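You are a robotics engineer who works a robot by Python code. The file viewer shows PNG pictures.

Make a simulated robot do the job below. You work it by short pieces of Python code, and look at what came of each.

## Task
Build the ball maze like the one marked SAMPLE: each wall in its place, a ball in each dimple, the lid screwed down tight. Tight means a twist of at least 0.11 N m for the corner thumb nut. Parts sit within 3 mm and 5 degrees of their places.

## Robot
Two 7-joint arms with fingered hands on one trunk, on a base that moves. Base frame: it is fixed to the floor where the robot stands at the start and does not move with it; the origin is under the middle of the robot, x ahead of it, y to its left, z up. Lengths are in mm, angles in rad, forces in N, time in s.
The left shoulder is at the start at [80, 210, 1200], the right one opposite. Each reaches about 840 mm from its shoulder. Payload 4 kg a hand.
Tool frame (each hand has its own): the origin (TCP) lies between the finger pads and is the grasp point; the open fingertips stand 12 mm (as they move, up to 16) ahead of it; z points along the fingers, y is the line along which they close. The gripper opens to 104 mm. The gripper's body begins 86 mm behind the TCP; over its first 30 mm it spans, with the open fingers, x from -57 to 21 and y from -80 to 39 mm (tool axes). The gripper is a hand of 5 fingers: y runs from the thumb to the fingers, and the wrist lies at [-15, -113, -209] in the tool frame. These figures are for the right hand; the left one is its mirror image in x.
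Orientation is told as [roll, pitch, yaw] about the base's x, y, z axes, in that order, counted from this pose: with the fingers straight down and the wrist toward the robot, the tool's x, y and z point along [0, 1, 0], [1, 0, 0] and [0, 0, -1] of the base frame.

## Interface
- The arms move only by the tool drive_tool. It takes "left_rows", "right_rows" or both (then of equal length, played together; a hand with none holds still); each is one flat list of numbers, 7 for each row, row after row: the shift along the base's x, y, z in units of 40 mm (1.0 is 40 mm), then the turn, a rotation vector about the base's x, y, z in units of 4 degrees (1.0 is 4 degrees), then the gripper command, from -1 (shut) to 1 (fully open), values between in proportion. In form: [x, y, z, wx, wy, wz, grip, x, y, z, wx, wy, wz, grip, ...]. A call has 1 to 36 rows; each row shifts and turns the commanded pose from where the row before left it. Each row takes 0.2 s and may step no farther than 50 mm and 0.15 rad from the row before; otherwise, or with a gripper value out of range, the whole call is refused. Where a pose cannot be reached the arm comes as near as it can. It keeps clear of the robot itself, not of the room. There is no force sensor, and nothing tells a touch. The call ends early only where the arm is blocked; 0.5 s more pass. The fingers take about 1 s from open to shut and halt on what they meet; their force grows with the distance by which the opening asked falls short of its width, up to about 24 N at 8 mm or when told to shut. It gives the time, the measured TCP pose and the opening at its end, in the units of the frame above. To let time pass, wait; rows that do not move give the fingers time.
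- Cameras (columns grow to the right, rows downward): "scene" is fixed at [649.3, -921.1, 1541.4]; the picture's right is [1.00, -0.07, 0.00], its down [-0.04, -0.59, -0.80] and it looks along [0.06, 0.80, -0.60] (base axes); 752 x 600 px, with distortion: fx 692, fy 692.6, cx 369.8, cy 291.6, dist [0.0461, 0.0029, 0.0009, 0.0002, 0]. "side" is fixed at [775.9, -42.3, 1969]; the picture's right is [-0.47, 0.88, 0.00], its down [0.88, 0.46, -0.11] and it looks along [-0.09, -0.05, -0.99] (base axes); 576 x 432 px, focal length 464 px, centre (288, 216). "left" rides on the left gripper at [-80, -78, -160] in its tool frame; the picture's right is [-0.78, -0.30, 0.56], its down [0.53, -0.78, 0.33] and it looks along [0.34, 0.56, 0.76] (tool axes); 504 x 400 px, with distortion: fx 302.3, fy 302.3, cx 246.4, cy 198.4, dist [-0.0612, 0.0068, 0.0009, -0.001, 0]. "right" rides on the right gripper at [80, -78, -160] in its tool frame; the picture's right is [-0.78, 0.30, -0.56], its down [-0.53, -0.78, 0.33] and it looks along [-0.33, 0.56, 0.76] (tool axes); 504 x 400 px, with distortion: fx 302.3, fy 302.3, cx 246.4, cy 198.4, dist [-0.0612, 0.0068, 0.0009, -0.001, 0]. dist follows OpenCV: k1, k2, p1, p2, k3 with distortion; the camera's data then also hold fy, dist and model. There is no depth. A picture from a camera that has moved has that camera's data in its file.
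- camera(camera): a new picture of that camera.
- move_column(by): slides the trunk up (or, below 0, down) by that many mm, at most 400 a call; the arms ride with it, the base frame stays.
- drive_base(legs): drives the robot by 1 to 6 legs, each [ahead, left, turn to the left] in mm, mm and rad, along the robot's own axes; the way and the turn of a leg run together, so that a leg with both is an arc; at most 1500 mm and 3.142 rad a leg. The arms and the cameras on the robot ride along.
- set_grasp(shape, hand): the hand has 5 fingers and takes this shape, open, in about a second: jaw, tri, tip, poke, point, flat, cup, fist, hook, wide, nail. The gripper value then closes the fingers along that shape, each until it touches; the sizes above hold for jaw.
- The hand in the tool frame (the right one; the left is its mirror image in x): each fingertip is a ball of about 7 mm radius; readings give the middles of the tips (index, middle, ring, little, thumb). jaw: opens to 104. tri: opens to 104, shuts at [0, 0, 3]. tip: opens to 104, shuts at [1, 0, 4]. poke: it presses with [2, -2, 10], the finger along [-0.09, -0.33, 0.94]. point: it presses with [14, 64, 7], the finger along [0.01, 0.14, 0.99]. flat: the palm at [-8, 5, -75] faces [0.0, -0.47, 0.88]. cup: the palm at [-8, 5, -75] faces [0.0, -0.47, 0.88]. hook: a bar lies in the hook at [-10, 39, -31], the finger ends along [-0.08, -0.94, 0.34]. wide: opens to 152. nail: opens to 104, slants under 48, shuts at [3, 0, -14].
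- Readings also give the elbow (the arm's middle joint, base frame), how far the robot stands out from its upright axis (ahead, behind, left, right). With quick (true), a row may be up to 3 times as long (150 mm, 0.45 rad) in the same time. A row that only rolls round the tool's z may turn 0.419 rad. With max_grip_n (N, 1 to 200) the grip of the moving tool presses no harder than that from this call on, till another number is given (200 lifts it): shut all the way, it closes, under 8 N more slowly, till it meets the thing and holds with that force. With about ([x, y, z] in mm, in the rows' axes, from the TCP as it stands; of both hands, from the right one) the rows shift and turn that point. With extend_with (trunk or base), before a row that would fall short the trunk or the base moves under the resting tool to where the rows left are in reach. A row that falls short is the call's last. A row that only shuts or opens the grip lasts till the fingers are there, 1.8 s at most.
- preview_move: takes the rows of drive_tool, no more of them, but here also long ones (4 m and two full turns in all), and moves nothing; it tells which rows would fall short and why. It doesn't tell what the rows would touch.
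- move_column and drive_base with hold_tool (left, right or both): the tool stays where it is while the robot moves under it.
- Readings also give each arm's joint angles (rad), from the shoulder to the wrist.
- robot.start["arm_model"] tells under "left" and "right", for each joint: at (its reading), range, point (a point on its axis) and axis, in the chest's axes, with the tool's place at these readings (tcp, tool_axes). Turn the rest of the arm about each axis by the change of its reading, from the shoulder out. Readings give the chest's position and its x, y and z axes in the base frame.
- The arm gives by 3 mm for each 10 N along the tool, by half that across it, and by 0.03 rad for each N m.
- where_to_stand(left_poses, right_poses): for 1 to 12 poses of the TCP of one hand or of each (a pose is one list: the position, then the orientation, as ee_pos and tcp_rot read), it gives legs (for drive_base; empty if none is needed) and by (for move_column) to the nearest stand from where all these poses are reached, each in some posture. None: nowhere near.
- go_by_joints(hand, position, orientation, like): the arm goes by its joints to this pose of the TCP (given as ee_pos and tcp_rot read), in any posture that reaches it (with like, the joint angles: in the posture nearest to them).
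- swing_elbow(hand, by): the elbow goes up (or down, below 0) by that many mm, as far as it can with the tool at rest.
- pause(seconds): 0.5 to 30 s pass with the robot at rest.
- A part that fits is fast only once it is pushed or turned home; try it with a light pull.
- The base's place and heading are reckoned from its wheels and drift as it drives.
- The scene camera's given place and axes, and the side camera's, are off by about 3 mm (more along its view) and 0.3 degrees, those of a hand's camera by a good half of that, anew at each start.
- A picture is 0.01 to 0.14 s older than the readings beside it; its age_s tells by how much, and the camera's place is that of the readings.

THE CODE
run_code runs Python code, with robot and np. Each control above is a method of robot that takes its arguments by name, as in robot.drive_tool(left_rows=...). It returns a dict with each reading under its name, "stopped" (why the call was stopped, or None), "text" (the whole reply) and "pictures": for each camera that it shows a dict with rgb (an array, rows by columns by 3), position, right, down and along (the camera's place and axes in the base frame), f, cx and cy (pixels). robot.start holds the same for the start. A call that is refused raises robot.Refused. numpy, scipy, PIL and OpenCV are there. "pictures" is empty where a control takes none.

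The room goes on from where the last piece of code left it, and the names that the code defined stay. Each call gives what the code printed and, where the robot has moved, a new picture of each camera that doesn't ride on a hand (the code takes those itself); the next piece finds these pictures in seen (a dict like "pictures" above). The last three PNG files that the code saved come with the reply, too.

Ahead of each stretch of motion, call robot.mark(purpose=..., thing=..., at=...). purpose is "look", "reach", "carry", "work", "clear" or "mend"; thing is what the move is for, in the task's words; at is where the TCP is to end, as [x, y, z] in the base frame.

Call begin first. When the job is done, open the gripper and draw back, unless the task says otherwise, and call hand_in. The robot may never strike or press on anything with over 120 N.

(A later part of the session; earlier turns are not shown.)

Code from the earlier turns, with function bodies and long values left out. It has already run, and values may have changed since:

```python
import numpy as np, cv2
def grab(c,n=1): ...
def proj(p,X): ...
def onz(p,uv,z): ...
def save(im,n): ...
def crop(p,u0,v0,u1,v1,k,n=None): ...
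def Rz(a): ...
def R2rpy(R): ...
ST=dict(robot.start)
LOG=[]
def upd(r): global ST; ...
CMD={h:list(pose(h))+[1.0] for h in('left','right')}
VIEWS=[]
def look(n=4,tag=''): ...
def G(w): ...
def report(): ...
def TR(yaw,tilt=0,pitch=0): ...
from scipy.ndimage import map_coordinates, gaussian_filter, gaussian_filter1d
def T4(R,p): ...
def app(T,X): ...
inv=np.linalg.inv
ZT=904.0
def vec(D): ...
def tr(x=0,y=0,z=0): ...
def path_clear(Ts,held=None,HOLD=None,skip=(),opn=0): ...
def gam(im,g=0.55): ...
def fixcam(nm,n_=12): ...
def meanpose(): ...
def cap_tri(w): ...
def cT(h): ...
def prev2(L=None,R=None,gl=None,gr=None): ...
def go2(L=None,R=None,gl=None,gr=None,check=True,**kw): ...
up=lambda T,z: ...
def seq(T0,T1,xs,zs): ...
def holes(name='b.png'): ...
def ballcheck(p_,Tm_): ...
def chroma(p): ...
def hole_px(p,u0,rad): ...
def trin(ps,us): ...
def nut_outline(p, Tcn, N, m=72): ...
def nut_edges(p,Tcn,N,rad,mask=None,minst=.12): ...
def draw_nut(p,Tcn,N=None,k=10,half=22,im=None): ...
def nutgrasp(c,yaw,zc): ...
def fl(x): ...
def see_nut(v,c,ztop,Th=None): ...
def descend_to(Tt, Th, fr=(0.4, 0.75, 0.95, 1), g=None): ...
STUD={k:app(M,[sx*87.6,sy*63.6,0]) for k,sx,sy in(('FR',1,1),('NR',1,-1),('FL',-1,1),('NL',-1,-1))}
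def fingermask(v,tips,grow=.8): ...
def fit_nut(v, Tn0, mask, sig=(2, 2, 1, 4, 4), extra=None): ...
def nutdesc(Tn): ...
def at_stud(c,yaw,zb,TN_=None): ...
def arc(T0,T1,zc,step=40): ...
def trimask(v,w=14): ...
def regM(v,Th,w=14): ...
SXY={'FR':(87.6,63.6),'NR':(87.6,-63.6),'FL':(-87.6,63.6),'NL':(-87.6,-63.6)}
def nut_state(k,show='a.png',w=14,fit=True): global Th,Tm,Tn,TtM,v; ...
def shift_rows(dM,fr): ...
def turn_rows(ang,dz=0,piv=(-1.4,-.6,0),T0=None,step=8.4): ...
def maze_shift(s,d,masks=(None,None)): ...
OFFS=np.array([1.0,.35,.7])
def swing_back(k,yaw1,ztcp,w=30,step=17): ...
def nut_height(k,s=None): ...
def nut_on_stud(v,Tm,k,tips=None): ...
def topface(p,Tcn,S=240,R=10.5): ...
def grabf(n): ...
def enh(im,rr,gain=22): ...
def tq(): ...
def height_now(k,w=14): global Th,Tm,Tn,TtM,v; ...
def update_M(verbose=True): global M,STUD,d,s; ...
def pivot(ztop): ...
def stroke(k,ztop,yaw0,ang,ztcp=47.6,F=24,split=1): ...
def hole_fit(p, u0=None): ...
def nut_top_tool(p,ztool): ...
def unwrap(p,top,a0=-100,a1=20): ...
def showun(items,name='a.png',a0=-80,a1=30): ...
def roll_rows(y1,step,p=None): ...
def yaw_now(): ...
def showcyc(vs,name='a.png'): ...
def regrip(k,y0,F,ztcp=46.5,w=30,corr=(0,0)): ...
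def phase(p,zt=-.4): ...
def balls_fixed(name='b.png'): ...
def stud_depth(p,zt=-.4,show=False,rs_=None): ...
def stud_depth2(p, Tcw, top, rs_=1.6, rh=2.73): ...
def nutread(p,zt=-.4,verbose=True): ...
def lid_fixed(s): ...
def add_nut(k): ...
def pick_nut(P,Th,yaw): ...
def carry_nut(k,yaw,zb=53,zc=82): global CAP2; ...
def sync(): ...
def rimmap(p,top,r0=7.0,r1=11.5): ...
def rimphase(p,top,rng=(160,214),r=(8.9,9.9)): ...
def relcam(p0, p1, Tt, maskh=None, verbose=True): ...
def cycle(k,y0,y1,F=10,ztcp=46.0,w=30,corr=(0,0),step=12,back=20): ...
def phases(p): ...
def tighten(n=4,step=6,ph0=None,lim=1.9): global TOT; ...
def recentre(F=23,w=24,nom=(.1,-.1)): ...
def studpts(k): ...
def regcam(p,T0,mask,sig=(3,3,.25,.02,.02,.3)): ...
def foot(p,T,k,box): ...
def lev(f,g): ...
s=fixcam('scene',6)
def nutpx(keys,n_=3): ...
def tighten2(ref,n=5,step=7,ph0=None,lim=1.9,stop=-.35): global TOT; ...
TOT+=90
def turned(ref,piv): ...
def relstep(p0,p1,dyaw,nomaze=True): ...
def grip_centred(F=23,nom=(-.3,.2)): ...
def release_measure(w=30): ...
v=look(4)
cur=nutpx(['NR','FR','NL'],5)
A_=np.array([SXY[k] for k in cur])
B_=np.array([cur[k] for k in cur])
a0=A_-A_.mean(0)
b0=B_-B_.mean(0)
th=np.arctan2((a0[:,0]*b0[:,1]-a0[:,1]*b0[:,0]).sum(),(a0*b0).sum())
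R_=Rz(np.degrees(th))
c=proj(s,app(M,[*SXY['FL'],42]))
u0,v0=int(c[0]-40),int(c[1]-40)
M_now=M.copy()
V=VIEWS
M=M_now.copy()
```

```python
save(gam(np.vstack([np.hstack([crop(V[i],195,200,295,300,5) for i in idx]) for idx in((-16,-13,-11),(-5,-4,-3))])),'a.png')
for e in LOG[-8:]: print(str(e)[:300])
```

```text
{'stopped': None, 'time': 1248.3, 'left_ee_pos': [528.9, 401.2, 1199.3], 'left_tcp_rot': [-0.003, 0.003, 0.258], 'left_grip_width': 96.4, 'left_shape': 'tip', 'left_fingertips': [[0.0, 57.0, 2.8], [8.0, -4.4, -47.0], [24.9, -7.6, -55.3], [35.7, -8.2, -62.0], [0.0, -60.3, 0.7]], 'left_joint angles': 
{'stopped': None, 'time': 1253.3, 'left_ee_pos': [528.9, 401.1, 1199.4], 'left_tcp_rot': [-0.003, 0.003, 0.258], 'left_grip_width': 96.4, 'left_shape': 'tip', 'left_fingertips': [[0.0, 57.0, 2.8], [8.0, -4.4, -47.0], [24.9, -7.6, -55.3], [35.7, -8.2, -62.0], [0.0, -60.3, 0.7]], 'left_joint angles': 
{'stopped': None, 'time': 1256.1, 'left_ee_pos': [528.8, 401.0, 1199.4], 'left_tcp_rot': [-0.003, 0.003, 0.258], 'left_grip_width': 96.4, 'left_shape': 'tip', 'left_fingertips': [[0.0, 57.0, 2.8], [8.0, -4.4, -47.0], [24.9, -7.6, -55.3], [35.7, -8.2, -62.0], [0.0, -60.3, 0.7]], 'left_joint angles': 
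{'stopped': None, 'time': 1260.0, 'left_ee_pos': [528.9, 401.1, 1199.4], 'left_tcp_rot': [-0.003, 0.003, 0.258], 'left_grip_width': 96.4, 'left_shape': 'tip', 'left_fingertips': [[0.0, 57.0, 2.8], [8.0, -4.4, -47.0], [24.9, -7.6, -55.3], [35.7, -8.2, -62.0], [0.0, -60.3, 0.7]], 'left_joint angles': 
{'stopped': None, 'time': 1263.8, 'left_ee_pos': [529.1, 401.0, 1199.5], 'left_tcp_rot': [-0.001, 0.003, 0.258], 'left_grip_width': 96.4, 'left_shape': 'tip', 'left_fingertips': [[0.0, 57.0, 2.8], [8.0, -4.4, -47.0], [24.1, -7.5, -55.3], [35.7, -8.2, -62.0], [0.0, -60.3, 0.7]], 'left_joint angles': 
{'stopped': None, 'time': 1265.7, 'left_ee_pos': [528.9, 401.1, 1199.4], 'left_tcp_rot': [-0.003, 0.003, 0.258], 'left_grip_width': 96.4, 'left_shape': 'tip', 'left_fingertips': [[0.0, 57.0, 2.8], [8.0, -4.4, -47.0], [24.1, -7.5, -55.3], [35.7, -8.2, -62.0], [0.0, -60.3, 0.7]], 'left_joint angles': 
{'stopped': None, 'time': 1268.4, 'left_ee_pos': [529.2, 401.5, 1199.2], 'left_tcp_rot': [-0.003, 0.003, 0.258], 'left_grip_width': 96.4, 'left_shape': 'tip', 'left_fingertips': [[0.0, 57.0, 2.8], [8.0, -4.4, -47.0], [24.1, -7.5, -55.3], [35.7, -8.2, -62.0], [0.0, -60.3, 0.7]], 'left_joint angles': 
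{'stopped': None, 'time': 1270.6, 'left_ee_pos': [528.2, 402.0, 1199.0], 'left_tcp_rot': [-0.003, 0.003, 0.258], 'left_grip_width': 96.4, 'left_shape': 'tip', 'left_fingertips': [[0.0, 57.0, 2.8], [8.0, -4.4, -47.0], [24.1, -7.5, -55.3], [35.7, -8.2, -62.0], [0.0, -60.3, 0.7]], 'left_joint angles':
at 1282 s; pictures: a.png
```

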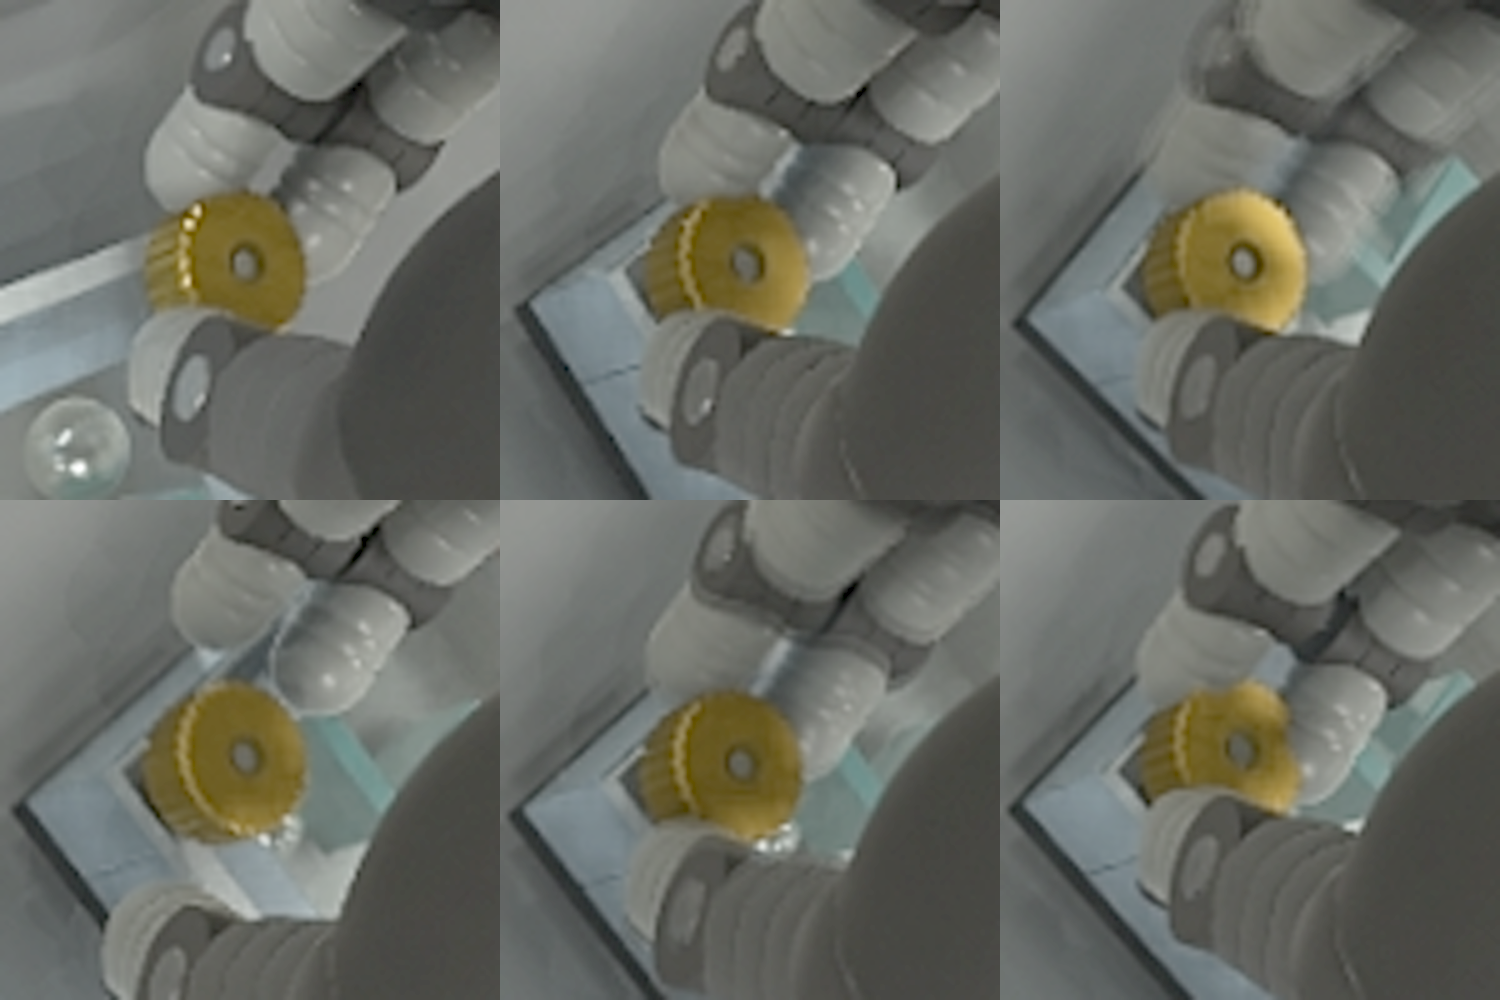

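```python
add_nut('FL'); sync()
T0=cT('right'); pF=np.r_[STUD['FR'][:2],ZT+45.8]-OFFS; T1=T4(TR(-20),pF+[0,0,24])
Ts=[up(T0,8),up(T0,20),up(T0,30)]+arc(up(T0,30),T1,ZT+80); gs=[-1,-1,G(6)]+[G(w) for w in np.minimum(32,np.linspace(14,50,len(Ts)-3))]
CAP2=cap_tri(32); print(len(Ts),path_clear(Ts[2:],skip=('nut0','nut1','nut2','nut3')))
print(path_clear([T4(TR(y),pF+OFFS) for y in(-20,-50,-80,-100)],skip=('nut0','nut1','nut2','nut3','onFR')))
robot.mark(purpose='mend',thing='corner thumb nut',at=[float(x) for x in Ts[2][:3,3]])
go2(None,Ts[:3],None,gs[:3])
robot.mark(purpose='reach',thing='corner thumb nut',at=[float(x) for x in pF])
go2(None,Ts[3:],None,gs[3:]); report()
update_M(); sync(); print(vec(M).round(2),{k:STUD[k][:2].round(1) for k in STUD})
v=look(4); P,uh,Th=see_nut(v,STUD['FR'][:2],ZT+47.6); print(P.round(2),uh)
save(gam(cv2.resize(v['rgb'],None,fx=2,fy=2,interpolation=cv2.INTER_CUBIC)),'a.png')
```

```text
10 [(12.2, 7, 'm3', 'onFR'), (15.3, 0, 'idxtip', 'onFL'), (18.9, 0, 'idxtip', 'stud'), (28.6, 7, 'thumbtip', 'rim')]
[(5.1, 2, 'thumbtip', 'rim'), (10.2, 1, 'thumbtip', 'purple'), (12.5, 1, 'thumbtip', 'stud'), (26.5, 1, 'thumbtip', 'orange')]
t 1285.3 tcp [ 861.  -410.6  973.3] [ -0.06   0.23 -19.25] | cam [ 860.9 -411.   973.3] [ -0.28   0.22 -19.27] | cmd [ 862.5 -408.3  969.7] [  0.   0. -20.] 
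  w 31.2 tips [9.0, 22.8, 4.0] [0.0, -22.5, 3.2] elbow [606.0, -144.2, 1079.2] q [0.251, 0.738, 1.054, 1.511, -0.267, -1.351, -0.654] chest z 1310.6
maze shift [ 1.07  0.25 -0.55] [0.08 0.07 0.07] 0.16
[ 795.52 -324.72  900.64    0.      0.    -87.21] {'FR': array([ 863.3, -409.1]), 'NR': array([ 736.3, -415.3]), 'FL': array([ 854.8, -234.1]), 'NL': array([ 727.7, -240.3])}
[ 862.53 -410.42  948.24] [223.5922541  257.02327869]
at 1290 s; pictures: scene, side, a.png
```

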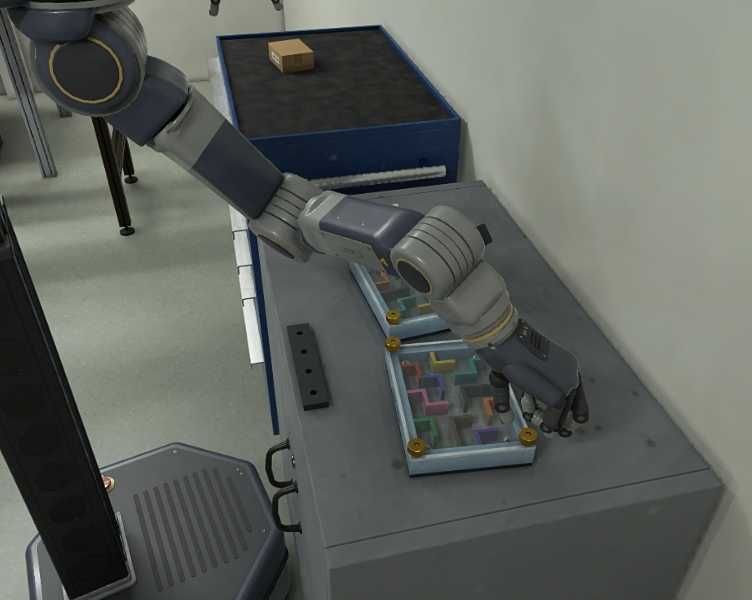

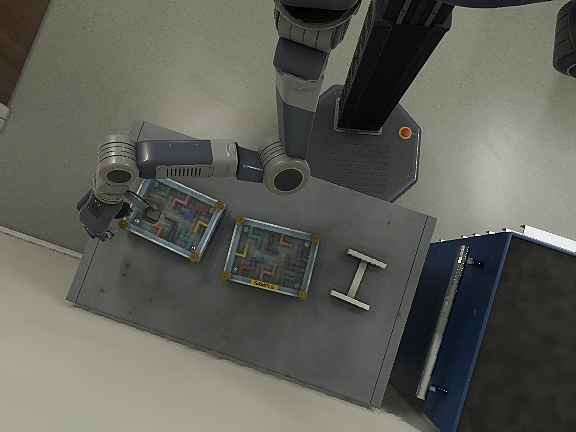

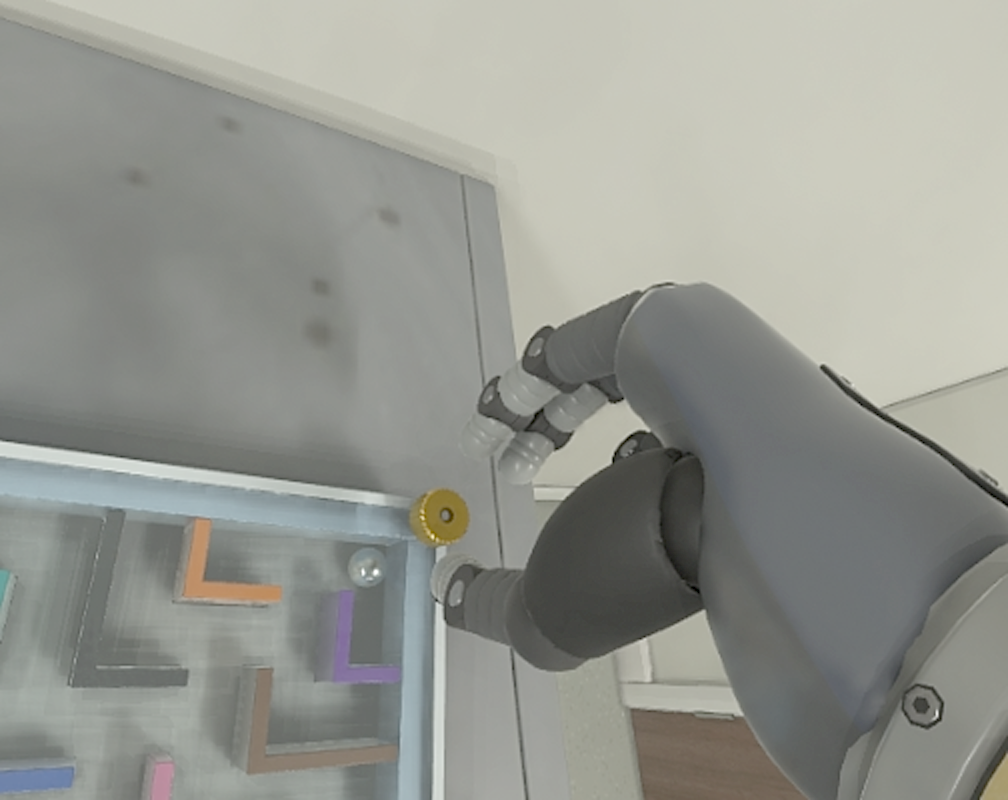

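```python
TG=T4(TR(-20),[P[0],P[1],ZT+46.6]); T1=cT('right').copy(); T1[:3,3]+=TG[:3,3]-Th[:3,3]
go2(None,seq(cT('right'),T1,[.7,1,1,1],[.3,.68,.93,1]),None,[G(32),G(30),G(27),G(27)]); report()
p=look(3); r_,a=phases(p)
save(gam(crop(p,195,200,295,300,8)),'a.png')
```

```text
t 1293.3 tcp [ 864.1 -409.2  946.2] [ -0.06   0.23 -19.37] | cam [ 864.3 -409.5  946.9] [ -0.2    0.22 -19.33] | cmd [ 863.9 -408.   944.5] [  0.   0. -20.] 
  w 25.4 tips [8.3, 20.2, 4.2] [0.0, -20.9, 2.8] elbow [596.5, -139.9, 1071.3] q [0.243, 0.696, 1.068, 1.463, -0.237, -1.272, -0.644] chest z 1310.6
  yaw -19.4  depth 0.81  knurl in hand 0.3  in room 6.3  amp 0.013 [-1.16 -0.75]
     rim 1.9 1.8
at 1294 s; pictures: scene, side, a.png
```

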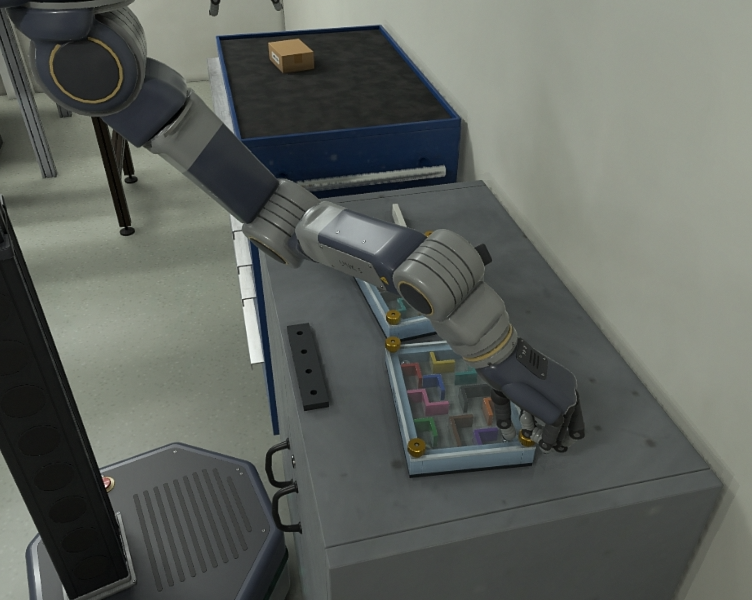

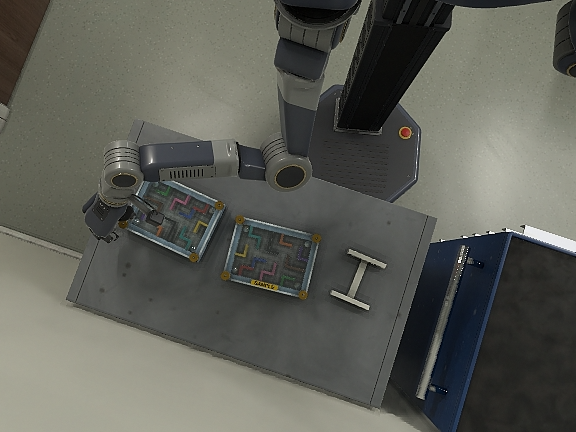

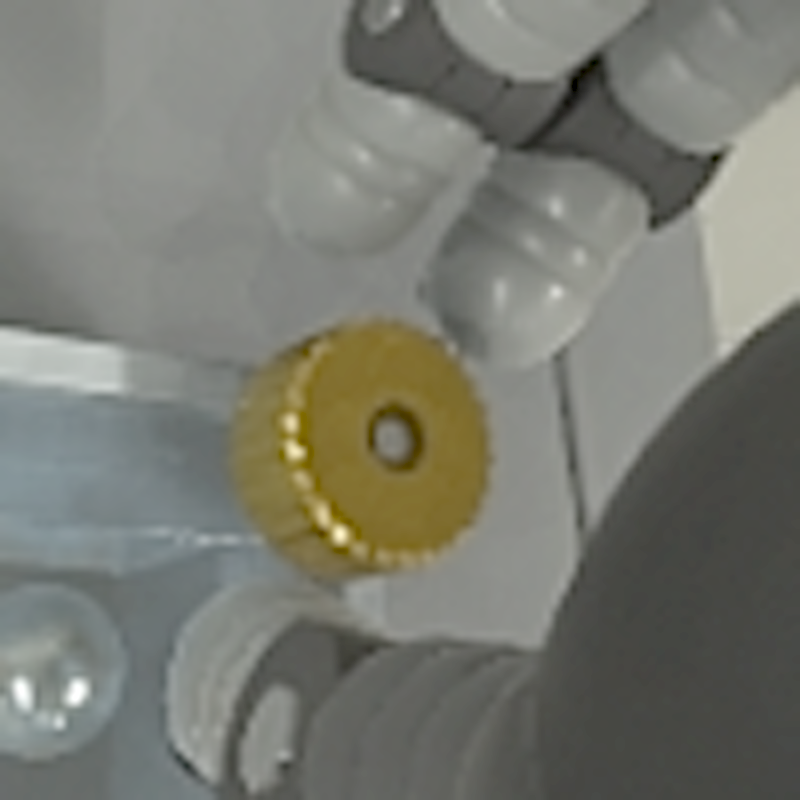

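```python
def settle_grip(F,dxy=None):
    if dxy is not None:
        T=cT('right').copy(); T[:3,3]+=T[:3,:3]@np.array([dxy[0],dxy[1],0]); go2(None,[T])
    go2(None,[cT('right')],None,[-1],check=False,max_grip_n=F); tq()
    for i in range(4):
        a_=grab('right',1); b_=grab('right',1); e=np.abs(gaussian_filter(a_['rgb'].astype(float).mean(2)-b_['rgb'].astype(float).mean(2),1)[200:300,215:290]).mean()
        print('  stir %.2f'%e)
        if e<.8: break
    p=look(3); r_,a=phases(p); return (r_[1],a[0]),r_[2]
def tighten3(ref,n=3,step=6,ph0=None):
    global TOT
    ims=[]; out=[]; why='steps'
    for i in range(n):
        go2(None,[T4(TR(yaw_now()-step),CMD['right'][0])]); tq()
        if ST['right_grip_width']<8.0: go2(None,[cT('right')],None,[G(27)],check=False); why='deep, opened'; break
        p=look(3); r_,a=phases(p); ims.append(p); TOT+=step; ang=turned(ref,None)
        if ph0 is not None: out.append((float(round((r_[1]-ph0[0]+3)%13.33-3,1)),float(round((a[0]-ph0[1]+3)%13.33-3,1))))
        ph0=(r_[1],a[0])
        if ang<-.35: why='maze turns'; break
        if abs(r_[2][0])>1.8 or r_[2][1]>1.5: why='drift'; break
    print(why,'followed',out)
    if ims: save(gam(np.hstack([crop(p,200,205,285,290,5) for p in ims[-4:]])),'a.png')
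    return ph0,why
robot.mark(purpose='work',thing='corner thumb nut',at=[float(x) for x in CMD['right'][0]])
ph,t=settle_grip(22,(-.4,-1.0)); PIV='FR'; REFN=nutpx(['NR','NL'],4)
if ST['right_grip_width']>8.5 and abs(t[0])<1.6: ph,why=tighten3(REFN,2,6,ph)
```

```text
t 1296.8 yaw cmd -20.0 lag 0.61 tcp-cmd [-0.2 -1.9  1.7] w 12.1 [[9.3, 11.8, 3.7], [-8.0, 13.1, 4.1], [0.8, -14.1, 2.7]]
  stir 6.25
  stir 3.55
  stir 2.41
  stir 3.72
  yaw -19.5  depth 0.78  knurl in hand 12.5  in room 5.3  amp 0.003 [-0.57  0.55]
     rim 3.1 4.7
t 1302.2 yaw cmd -26.0 lag 0.58 tcp-cmd [-0.6 -1.7  1.5] w 11.3 [[9.3, 11.8, 3.7], [-8.9, 13.5, 4.1], [-1.1, -13.3, 2.0]]
  yaw -25.5  depth 0.71  knurl in hand 1.5  in room 0.3  amp 0.006 [-1.57  1.12]
     rim 2.7 4.4
     maze turned 0.02 deg {'NR': [0.1, -0.1], 'NL': [0.1, -0.1]}
t 1305.7 yaw cmd -32.0 lag 0.77 tcp-cmd [-0.9 -1.8  0.8] w 11.2 [[10.2, 11.7, 2.8], [-8.9, 13.5, 4.1], [-1.1, -13.3, 2.0]]
  yaw -31.3  depth 0.62  knurl in hand 8.5  in room 13.2  amp 0.029 [-0.58  1.09]
     rim 4.0 3.5
     maze turned 0.02 deg {'NR': [0.1, -0.1], 'NL': [0.1, -0.1]}
steps followed [(8.3, -0.4), (-0.5, 1.3)]
at 1307 s; pictures: scene, side, a.png
```

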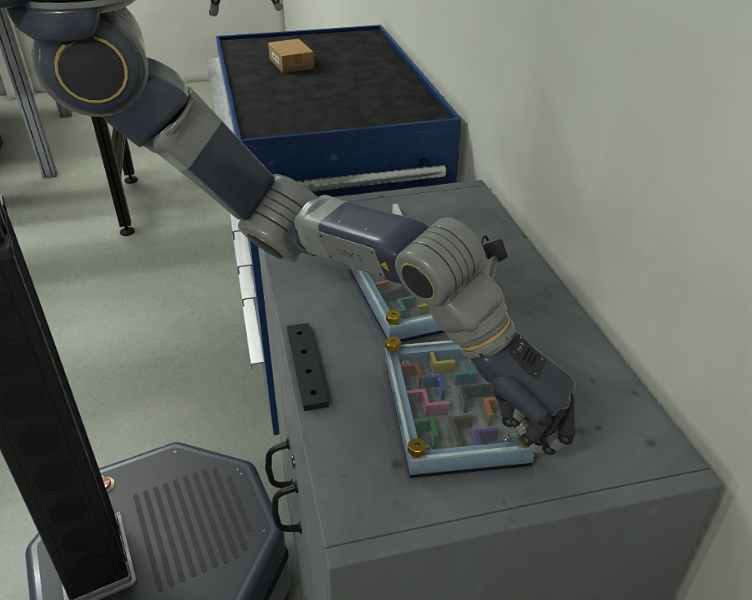

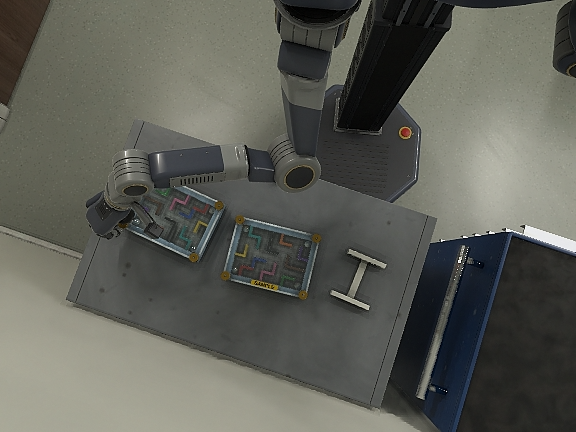

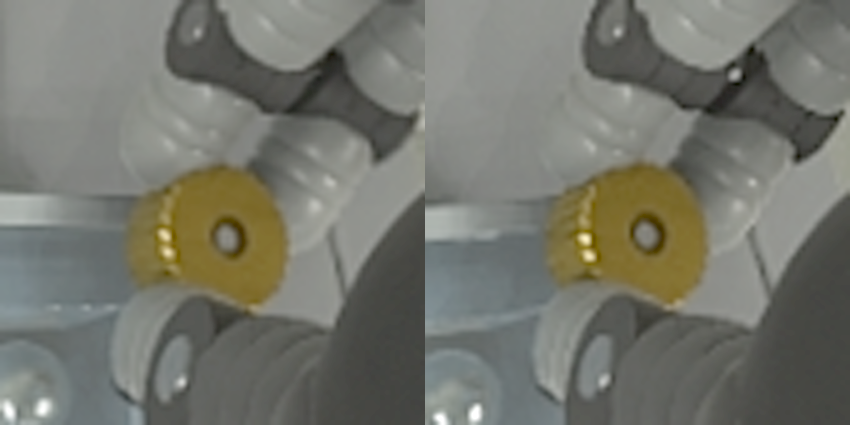

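```python
def stir(n_=3):
    q=[grab('right',1)['rgb'].astype(float).mean(2) for i in range(n_+1)]
    e=[float(round(np.abs(gaussian_filter(a_-b_,1)[200:300,215:290]).mean(),2)) for a_,b_ in zip(q[:-1],q[1:])]; print('  stir',e); return max(e)
e=stir(4)
go2(None,[cT('right')],None,[-1],check=False,max_grip_n=23); tq(); stir(3)
if ST['right_grip_width']>8.5: ph,why=tighten3(REFN,2,6,ph); stir(3)
```

```text
stir [8.94, 1.37, 7.04, 7.11]
t 1310.2 yaw cmd -32.0 lag 0.88 tcp-cmd [-0.9 -1.9  0.8] w 11.6 [[9.1, 11.6, 2.7], [-10.2, 12.2, 3.0], [0.0, -12.7, 2.3]]
  stir [7.16, 6.63, 10.76]
t 1311.6 yaw cmd -38.0 lag 0.91 tcp-cmd [-0.1 -2.2  1.2] w 11.4 [[8.4, 12.2, 4.1], [-7.9, 12.7, 2.3], [1.1, -12.8, 2.2]]
  yaw -37.1  depth 0.56  knurl in hand 10.7  in room 7.9  amp 0.031 [-0.65  0.73]
     rim 0.2 2.6
     maze turned 0.01 deg {'NR': [0.1, -0.1], 'NL': [0.1, -0.1]}
t 1314.6 yaw cmd -44.0 lag 0.95 tcp-cmd [ 0.3 -1.3  2.2] w 11.5 [[8.4, 12.2, 4.1], [-8.1, 13.6, 4.0], [-0.9, -13.2, 1.8]]
  yaw -43.0  depth 0.70  knurl in hand 4.8  in room 7.8  amp 0.031 [-1.15  1.06]
     rim 10.2 7.6
     maze turned -0.01 deg {'NR': [0.1, -0.1], 'NL': [0.1, -0.0]}
steps followed [(8.0, 9.5), (-0.1, 10.0)]
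  stir [6.26, 4.59, 2.55]
at 1318 s; pictures: scene, side, a.png
```

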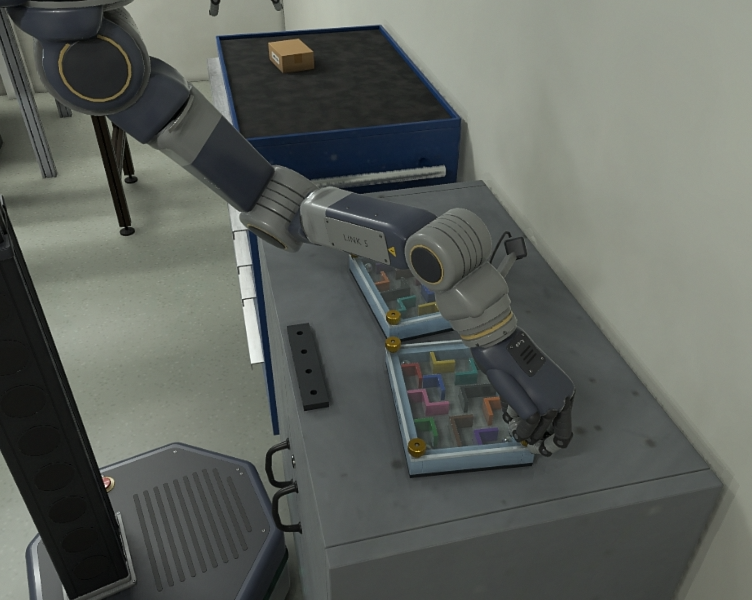

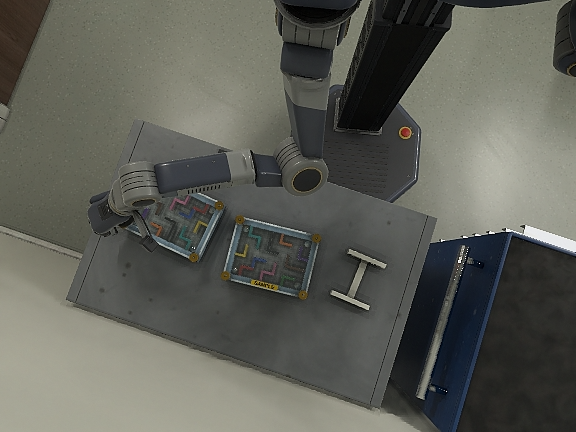

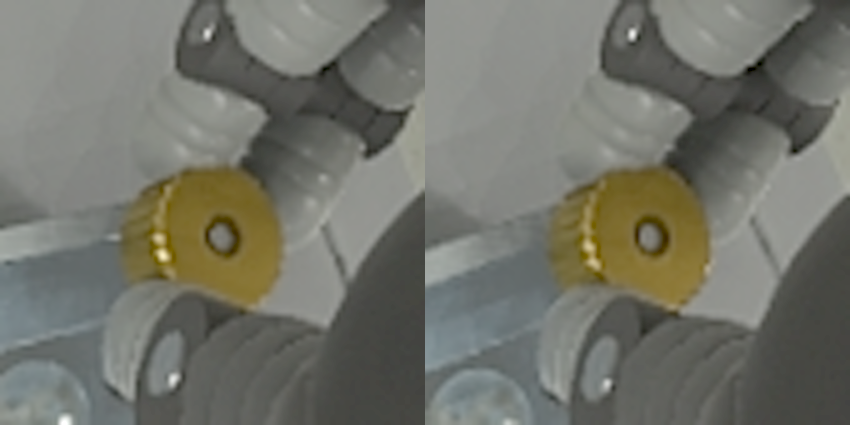

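```python
go2(None,[T4(TR(yaw_now()-5),CMD['right'][0]+[0,0,1.5])]); tq(); e=stir(4)
p=look(3); r_,a=phases(p); ph=(r_[1],a[0]); turned(REFN,None)
save(gam(crop(p,195,200,295,300,7)),'a.png')
```

```text
t 1320.3 yaw cmd -49.0 lag 0.78 tcp-cmd [ 1.  -0.3 -0.5] w 11.2 [[8.6, 12.0, 4.7], [-7.9, 11.9, 2.9], [-0.5, -13.3, 1.9]]
  stir [4.53, 10.51, 4.14, 1.32]
  yaw -48.2  depth 0.59  knurl in hand 1.9  in room 10.2  amp 0.026 [0.62 0.84]
     rim 1.0 3.4
     maze turned -1.22 deg {'NR': [2.3, 2.2], 'NL': [4.6, 2.2]}
at 1323 s; pictures: scene, side, a.png
```

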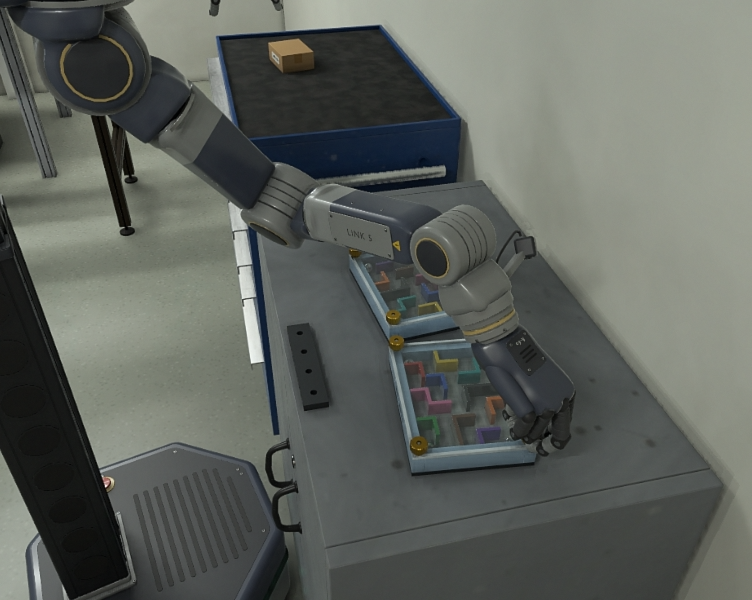

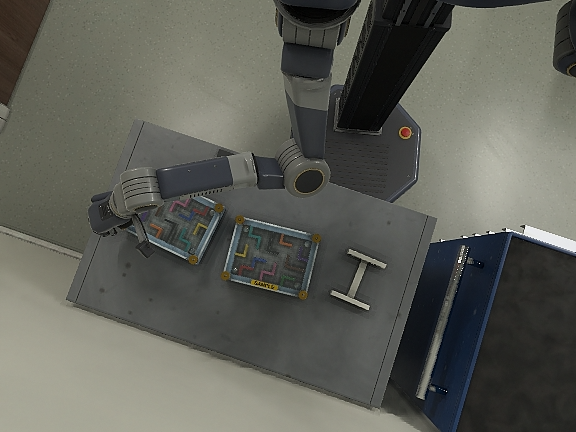

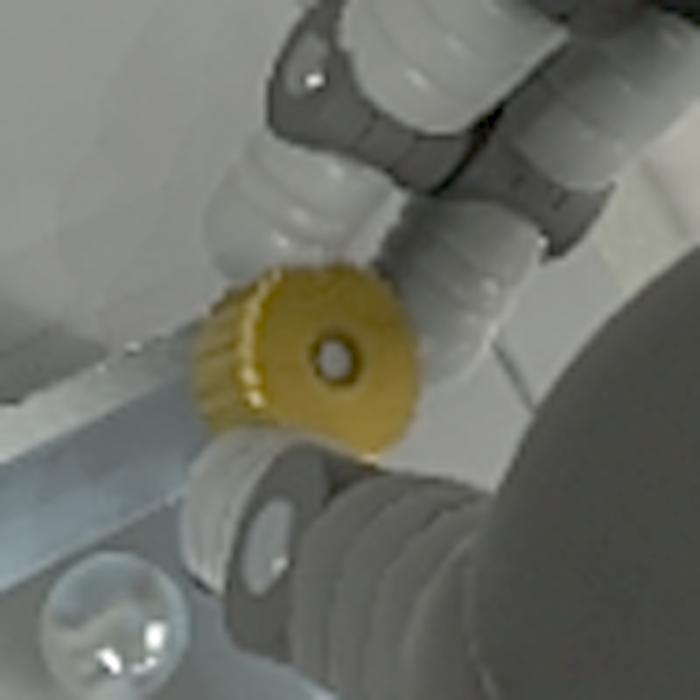

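```python
x=release_measure(26); p=VIEWS[-1]; t=nutread(p,verbose=False)[2]
ph,t=settle_grip(23,(t[0]-.1,t[1]+.5) if np.hypot(t[0]-.1,t[1]+.5)>.9 else None); REFN=nutpx(['NR','NL'],4)
save(gam(np.hstack([crop(q,195,200,295,300,7) for q in(p,VIEWS[-1])])),'a.png')
```

```text
t 1326.5 yaw cmd -49.0 lag 0.39 tcp-cmd [ 0.4 -1.4  2.2] w 31.1 [[7.7, 19.7, 3.9], [-8.5, 19.7, 4.5], [-3.2, -30.5, 4.1]]
Traceback (most recent call last):
  File "code403", line 2, in <module>
    x=release_measure(26); p=VIEWS[-1]; t=nutread(p,verbose=False)[2]
  File "code393", line 8, in release_measure
    go2(None,[cT('right')],None,[G(w)],check=False); tq(); pU=look(4); phases(pU); return relcam2(pL,pU,Th)
                                                                       ~~~~~~^^^^
  File "code370", line 3, in phases
    r_=nutread(p); a=rimphase(p,r_[2]); print('     rim',float(a[0]),float(a[1])); return r_,a
  File "code332", line 3, in nutread
    top=nut_top_tool(p,zt); r_=stud_depth2(p,inv(CT())@FLIP,app(FLIP,top)); uh=r_[0][:2]
                                                                               ~~^^^
TypeError: 'NoneType' object is not subscriptable
at 1327 s; pictures: scene, side
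```

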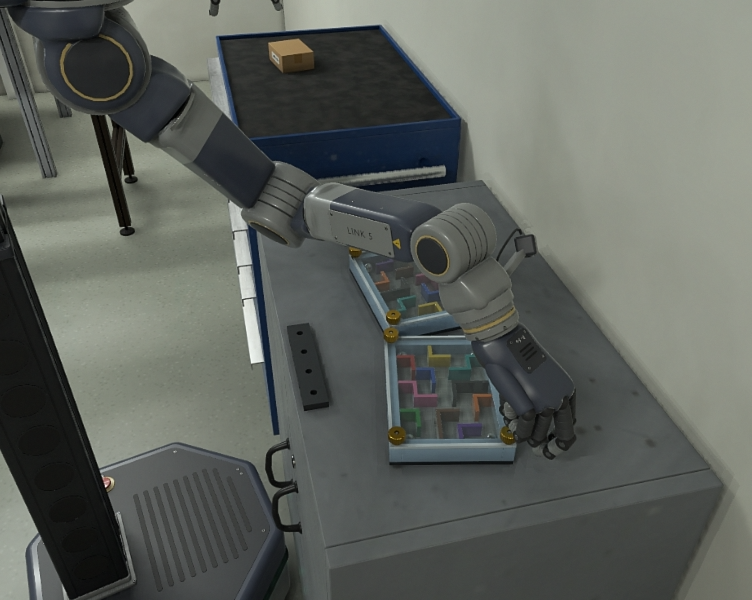

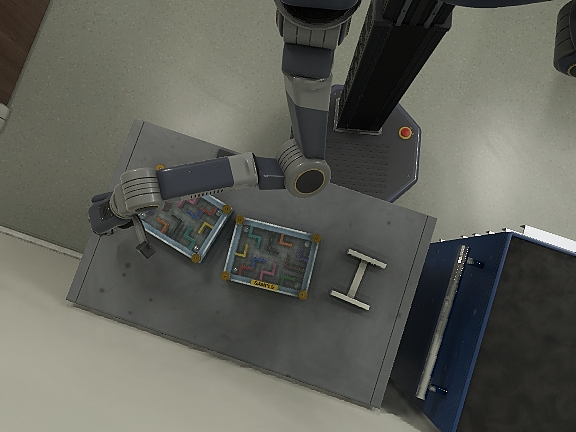

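```python
r=upd(robot.camera(camera='right')) if False else None
v=look(4); print(ST['right_fingertips']); report()
s=fixcam('scene',8); d=fixcam('side',8)
def nutpx_at(q,u):
    a=q['rgb'].astype(float); yb=np.clip(((a[...,0]+a[...,1])/2-a[...,2])/(a.mean(2)+10)-.25,0,.4); ys,xs=np.mgrid[:a.shape[0],:a.shape[1]]
    for _ in range(3): w=yb*(np.hypot(xs-u[0],ys-u[1])<11); u=np.array([(w*xs).sum(),(w*ys).sum()])/w.sum()
    return onz(q,u,ZT+43)[:2]
cur={'NR':nutpx_at(s,(396,435)),'NL':nutpx_at(s,(391,335))}; print(cur)
A_=np.array([SXY[k] for k in cur]); B_=np.array([cur[k] for k in cur]); a0=A_-A_.mean(0); b0=B_-B_.mean(0); th=np.arctan2((a0[:,0]*b0[:,1]-a0[:,1]*b0[:,0]).sum(),(a0*b0).sum())
R_=Rz(np.degrees(th)); M=T4(R_,np.r_[B_.mean(0)-R_[:2,:2]@A_.mean(0),ZT]); print(vec(M).round(2))
update_M(); update_M(); sync(); print(vec(M).round(2),{k:STUD[k][:2].round(1) for k in STUD})
Th=meanpose(); print('nut in tool',app(inv(Th),STUD['FR']+[0,0,47.6]).round(1))
balls_fixed('b.png')
save(gam(np.hstack([cv2.resize(VIEWS[-3]['rgb'],None,fx=1.9,fy=1.9),cv2.resize(v['rgb'],None,fx=1.9,fy=1.9)])),'c.png')
save(gam(np.hstack([crop(v,150,170,310,330,5),crop(s,480,385,580,485,8)])),'a.png')
```

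```text
[[7.7, 19.7, 3.9], [-8.5, 19.7, 4.5], [-25.4, -7.6, -54.3], [-36.8, -7.9, -62.0], [-3.2, -30.5, 4.1]]
t 1326.5 tcp [ 863.2 -409.5  947.7] [  0.    -0.11 -48.64] | cam [ 866.2 -408.7  947.9] [  0.11  -0.23 -48.58] | cmd [ 862.8 -408.1  946. ] [  0.   0. -49.] 
  w 31.1 tips [7.7, 19.7, 3.9] [-3.2, -30.5, 4.1] elbow [592.3, -107.9, 1082.8] q [0.061, 0.726, 1.138, 1.473, -0.656, -1.129, -0.009] chest z 1310.9
{'NR': array([ 715.81045522, -396.87812744]), 'NL': array([ 727.47541965, -222.72868438])}
[ 785.1  -314.05  900.64   -0.     -0.    -93.83]
maze shift [-0.46 -0.63 -0.28] [0.08 0.07 0.08] 0.24
maze shift [ 0.34 -0.17 -0.21] [0.08 0.07 0.08] 0.24
[ 784.56 -313.3   900.64   -0.     -0.    -94.03] {'FR': array([ 841.8, -405.1]), 'NR': array([ 715. , -396.2]), 'FL': array([ 854.2, -230.4]), 'NL': array([ 727.3, -221.4])}
nut in tool [-14.1 -17.7  -0.5]
at 1343 s; pictures: b.png, c.png, a.png
```

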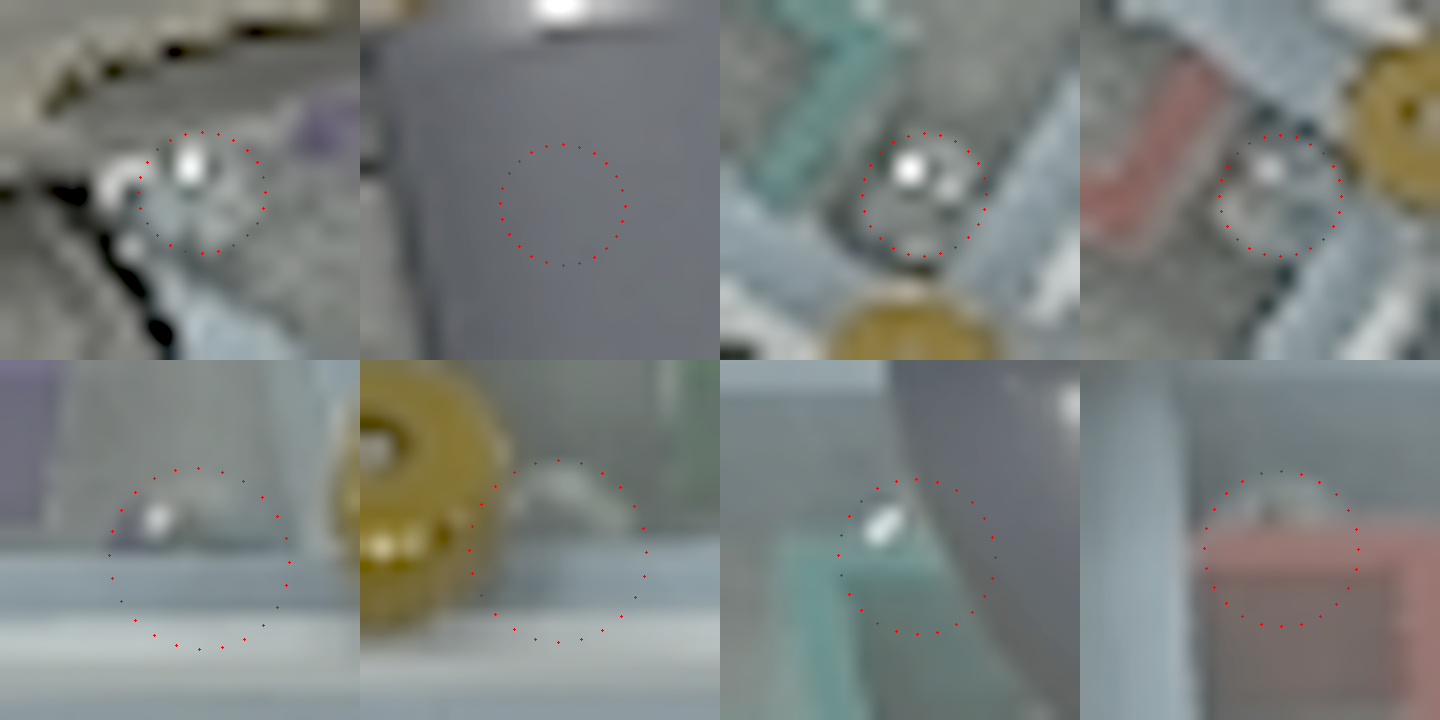

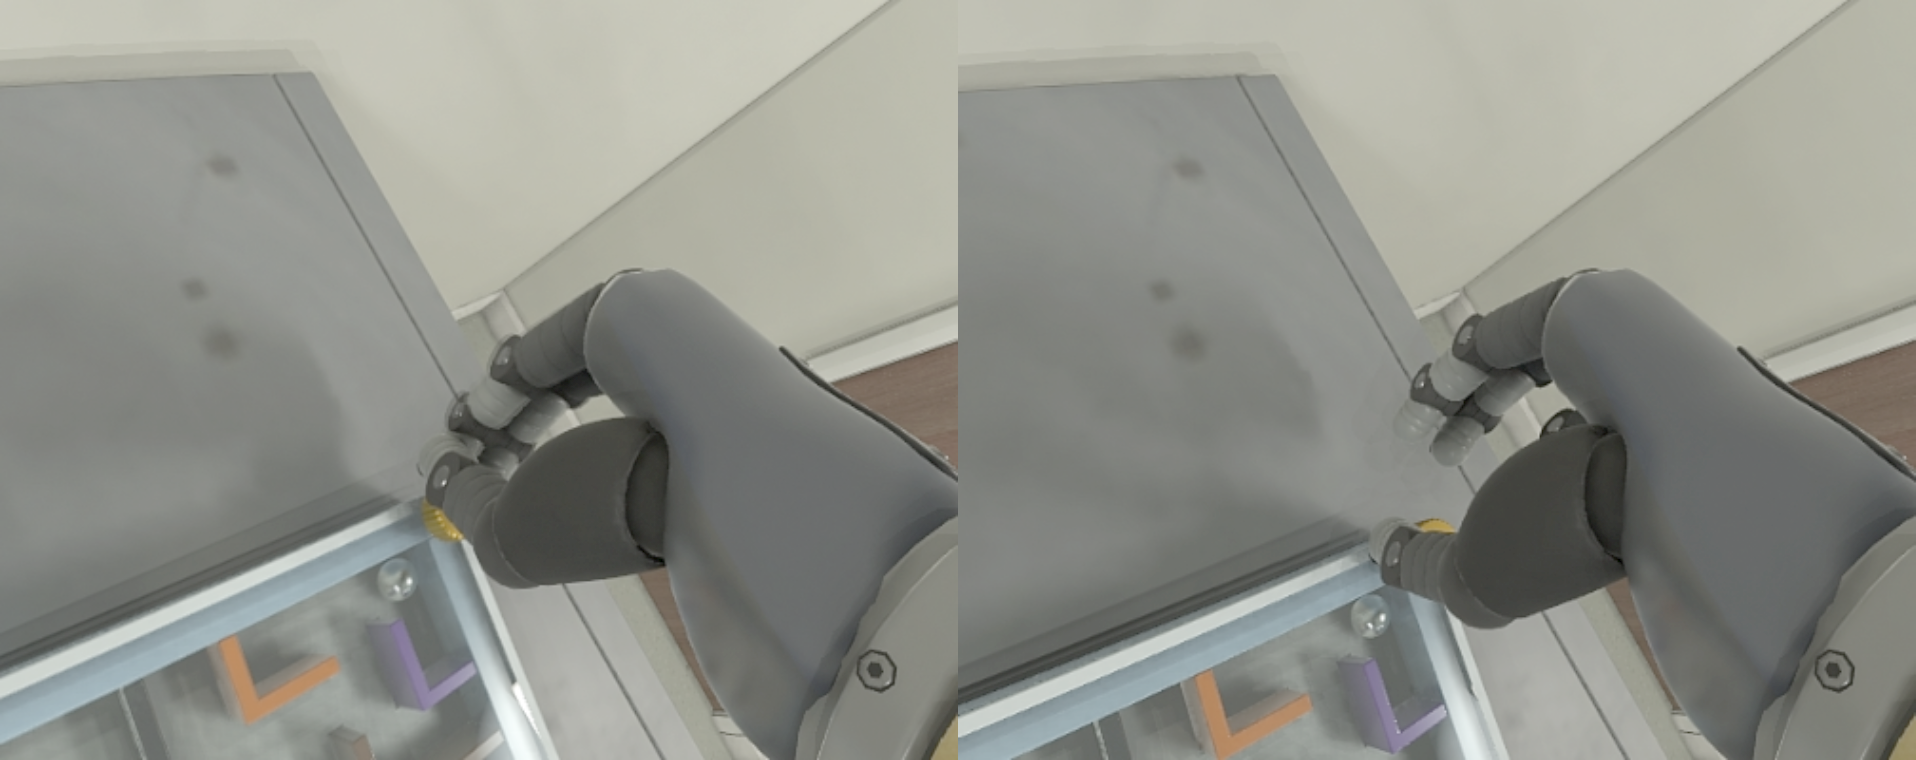

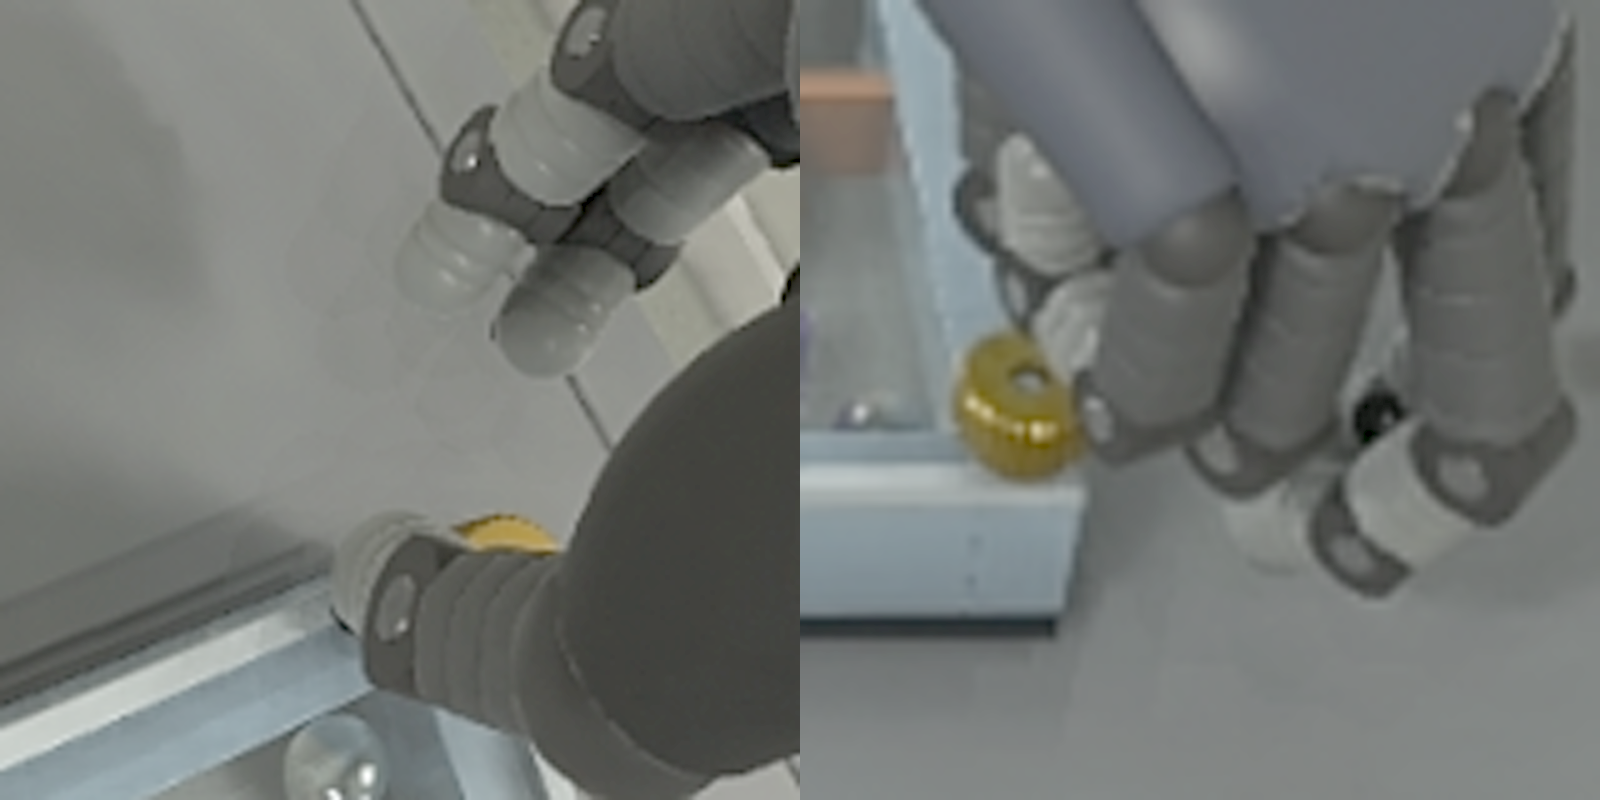

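```python
sync()
T0=cT('right'); pN=np.r_[STUD['NR'][:2],ZT+45.8]-OFFS; T1=T4(TR(-15),pN+[0,0,24])
Ts=[up(T0,3),up(T0,12),up(T0,28)]+arc(up(T0,28),T1,ZT+80); gs=[G(50),G(52),G(50)]+[G(w) for w in np.maximum(32,np.linspace(46,26,len(Ts)-3))]
CAP2=cap_tri(40); print(len(Ts),path_clear(Ts[2:],skip=('nut0','nut1','nut2','nut3')))
print(prev2(None,Ts+[up(T1,-24),T4(TR(-60),pN)],None,gs+gs[-1:]*2).split('\n')[0])
robot.mark(purpose='mend',thing='corner thumb nut',at=[float(x) for x in Ts[2][:3,3]])
go2(None,Ts[:3],None,gs[:3])
robot.mark(purpose='reach',thing='corner thumb nut',at=[float(x) for x in pN])
go2(None,Ts[3:],None,gs[3:]); report()
update_M(); sync(); print(vec(M).round(2),{k:STUD[k][:2].round(1) for k in STUD})
v=look(4); P,uh,Th=see_nut(v,STUD['NR'][:2],ZT+47.6); print(P.round(2),uh)
balls_fixed('b.png')
save(gam(cv2.resize(v['rgb'],None,fx=2,fy=2,interpolation=cv2.INTER_CUBIC)),'a.png')
```

```text
8 [(14.6, 5, 'm3', 'onNR'), (15.2, 0, 'thumbtip', 'onFR'), (20.5, 0, 'thumbtip', 'stud'), (28.4, 5, 'idxtip', 'rim')]
every row is in reach
t 1348.0 tcp [ 713.6 -397.7  971.1] [  0.11  -0.17 -14.44] | cam [ 713.1 -398.5  971.3] [  0.1   -0.29 -14.45] | cmd [ 714.  -396.6  969.7] [  0.   0. -15.] 
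  w 30.5 tips [8.6, 23.0, 3.8] [-0.5, -23.7, 3.5] elbow [516.8, -137.2, 1031.4] q [0.11, 0.393, 1.318, 1.963, 0.099, -1.62, -0.834] chest z 1310.8
maze shift [ 0.42 -0.06 -0.2 ] [0.08 0.08 0.07] 0.2
[ 784.59 -313.42  900.64   -0.     -0.    -94.07] {'FR': array([ 841.8, -405.3]), 'NR': array([ 714.9, -396.3]), 'FL': array([ 854.3, -230.6]), 'NL': array([ 727.4, -221.5])}
[ 714.08 -396.66  948.24] [223.07245536 257.66616588]
at 1353 s; pictures: scene, side, b.png, a.png
```

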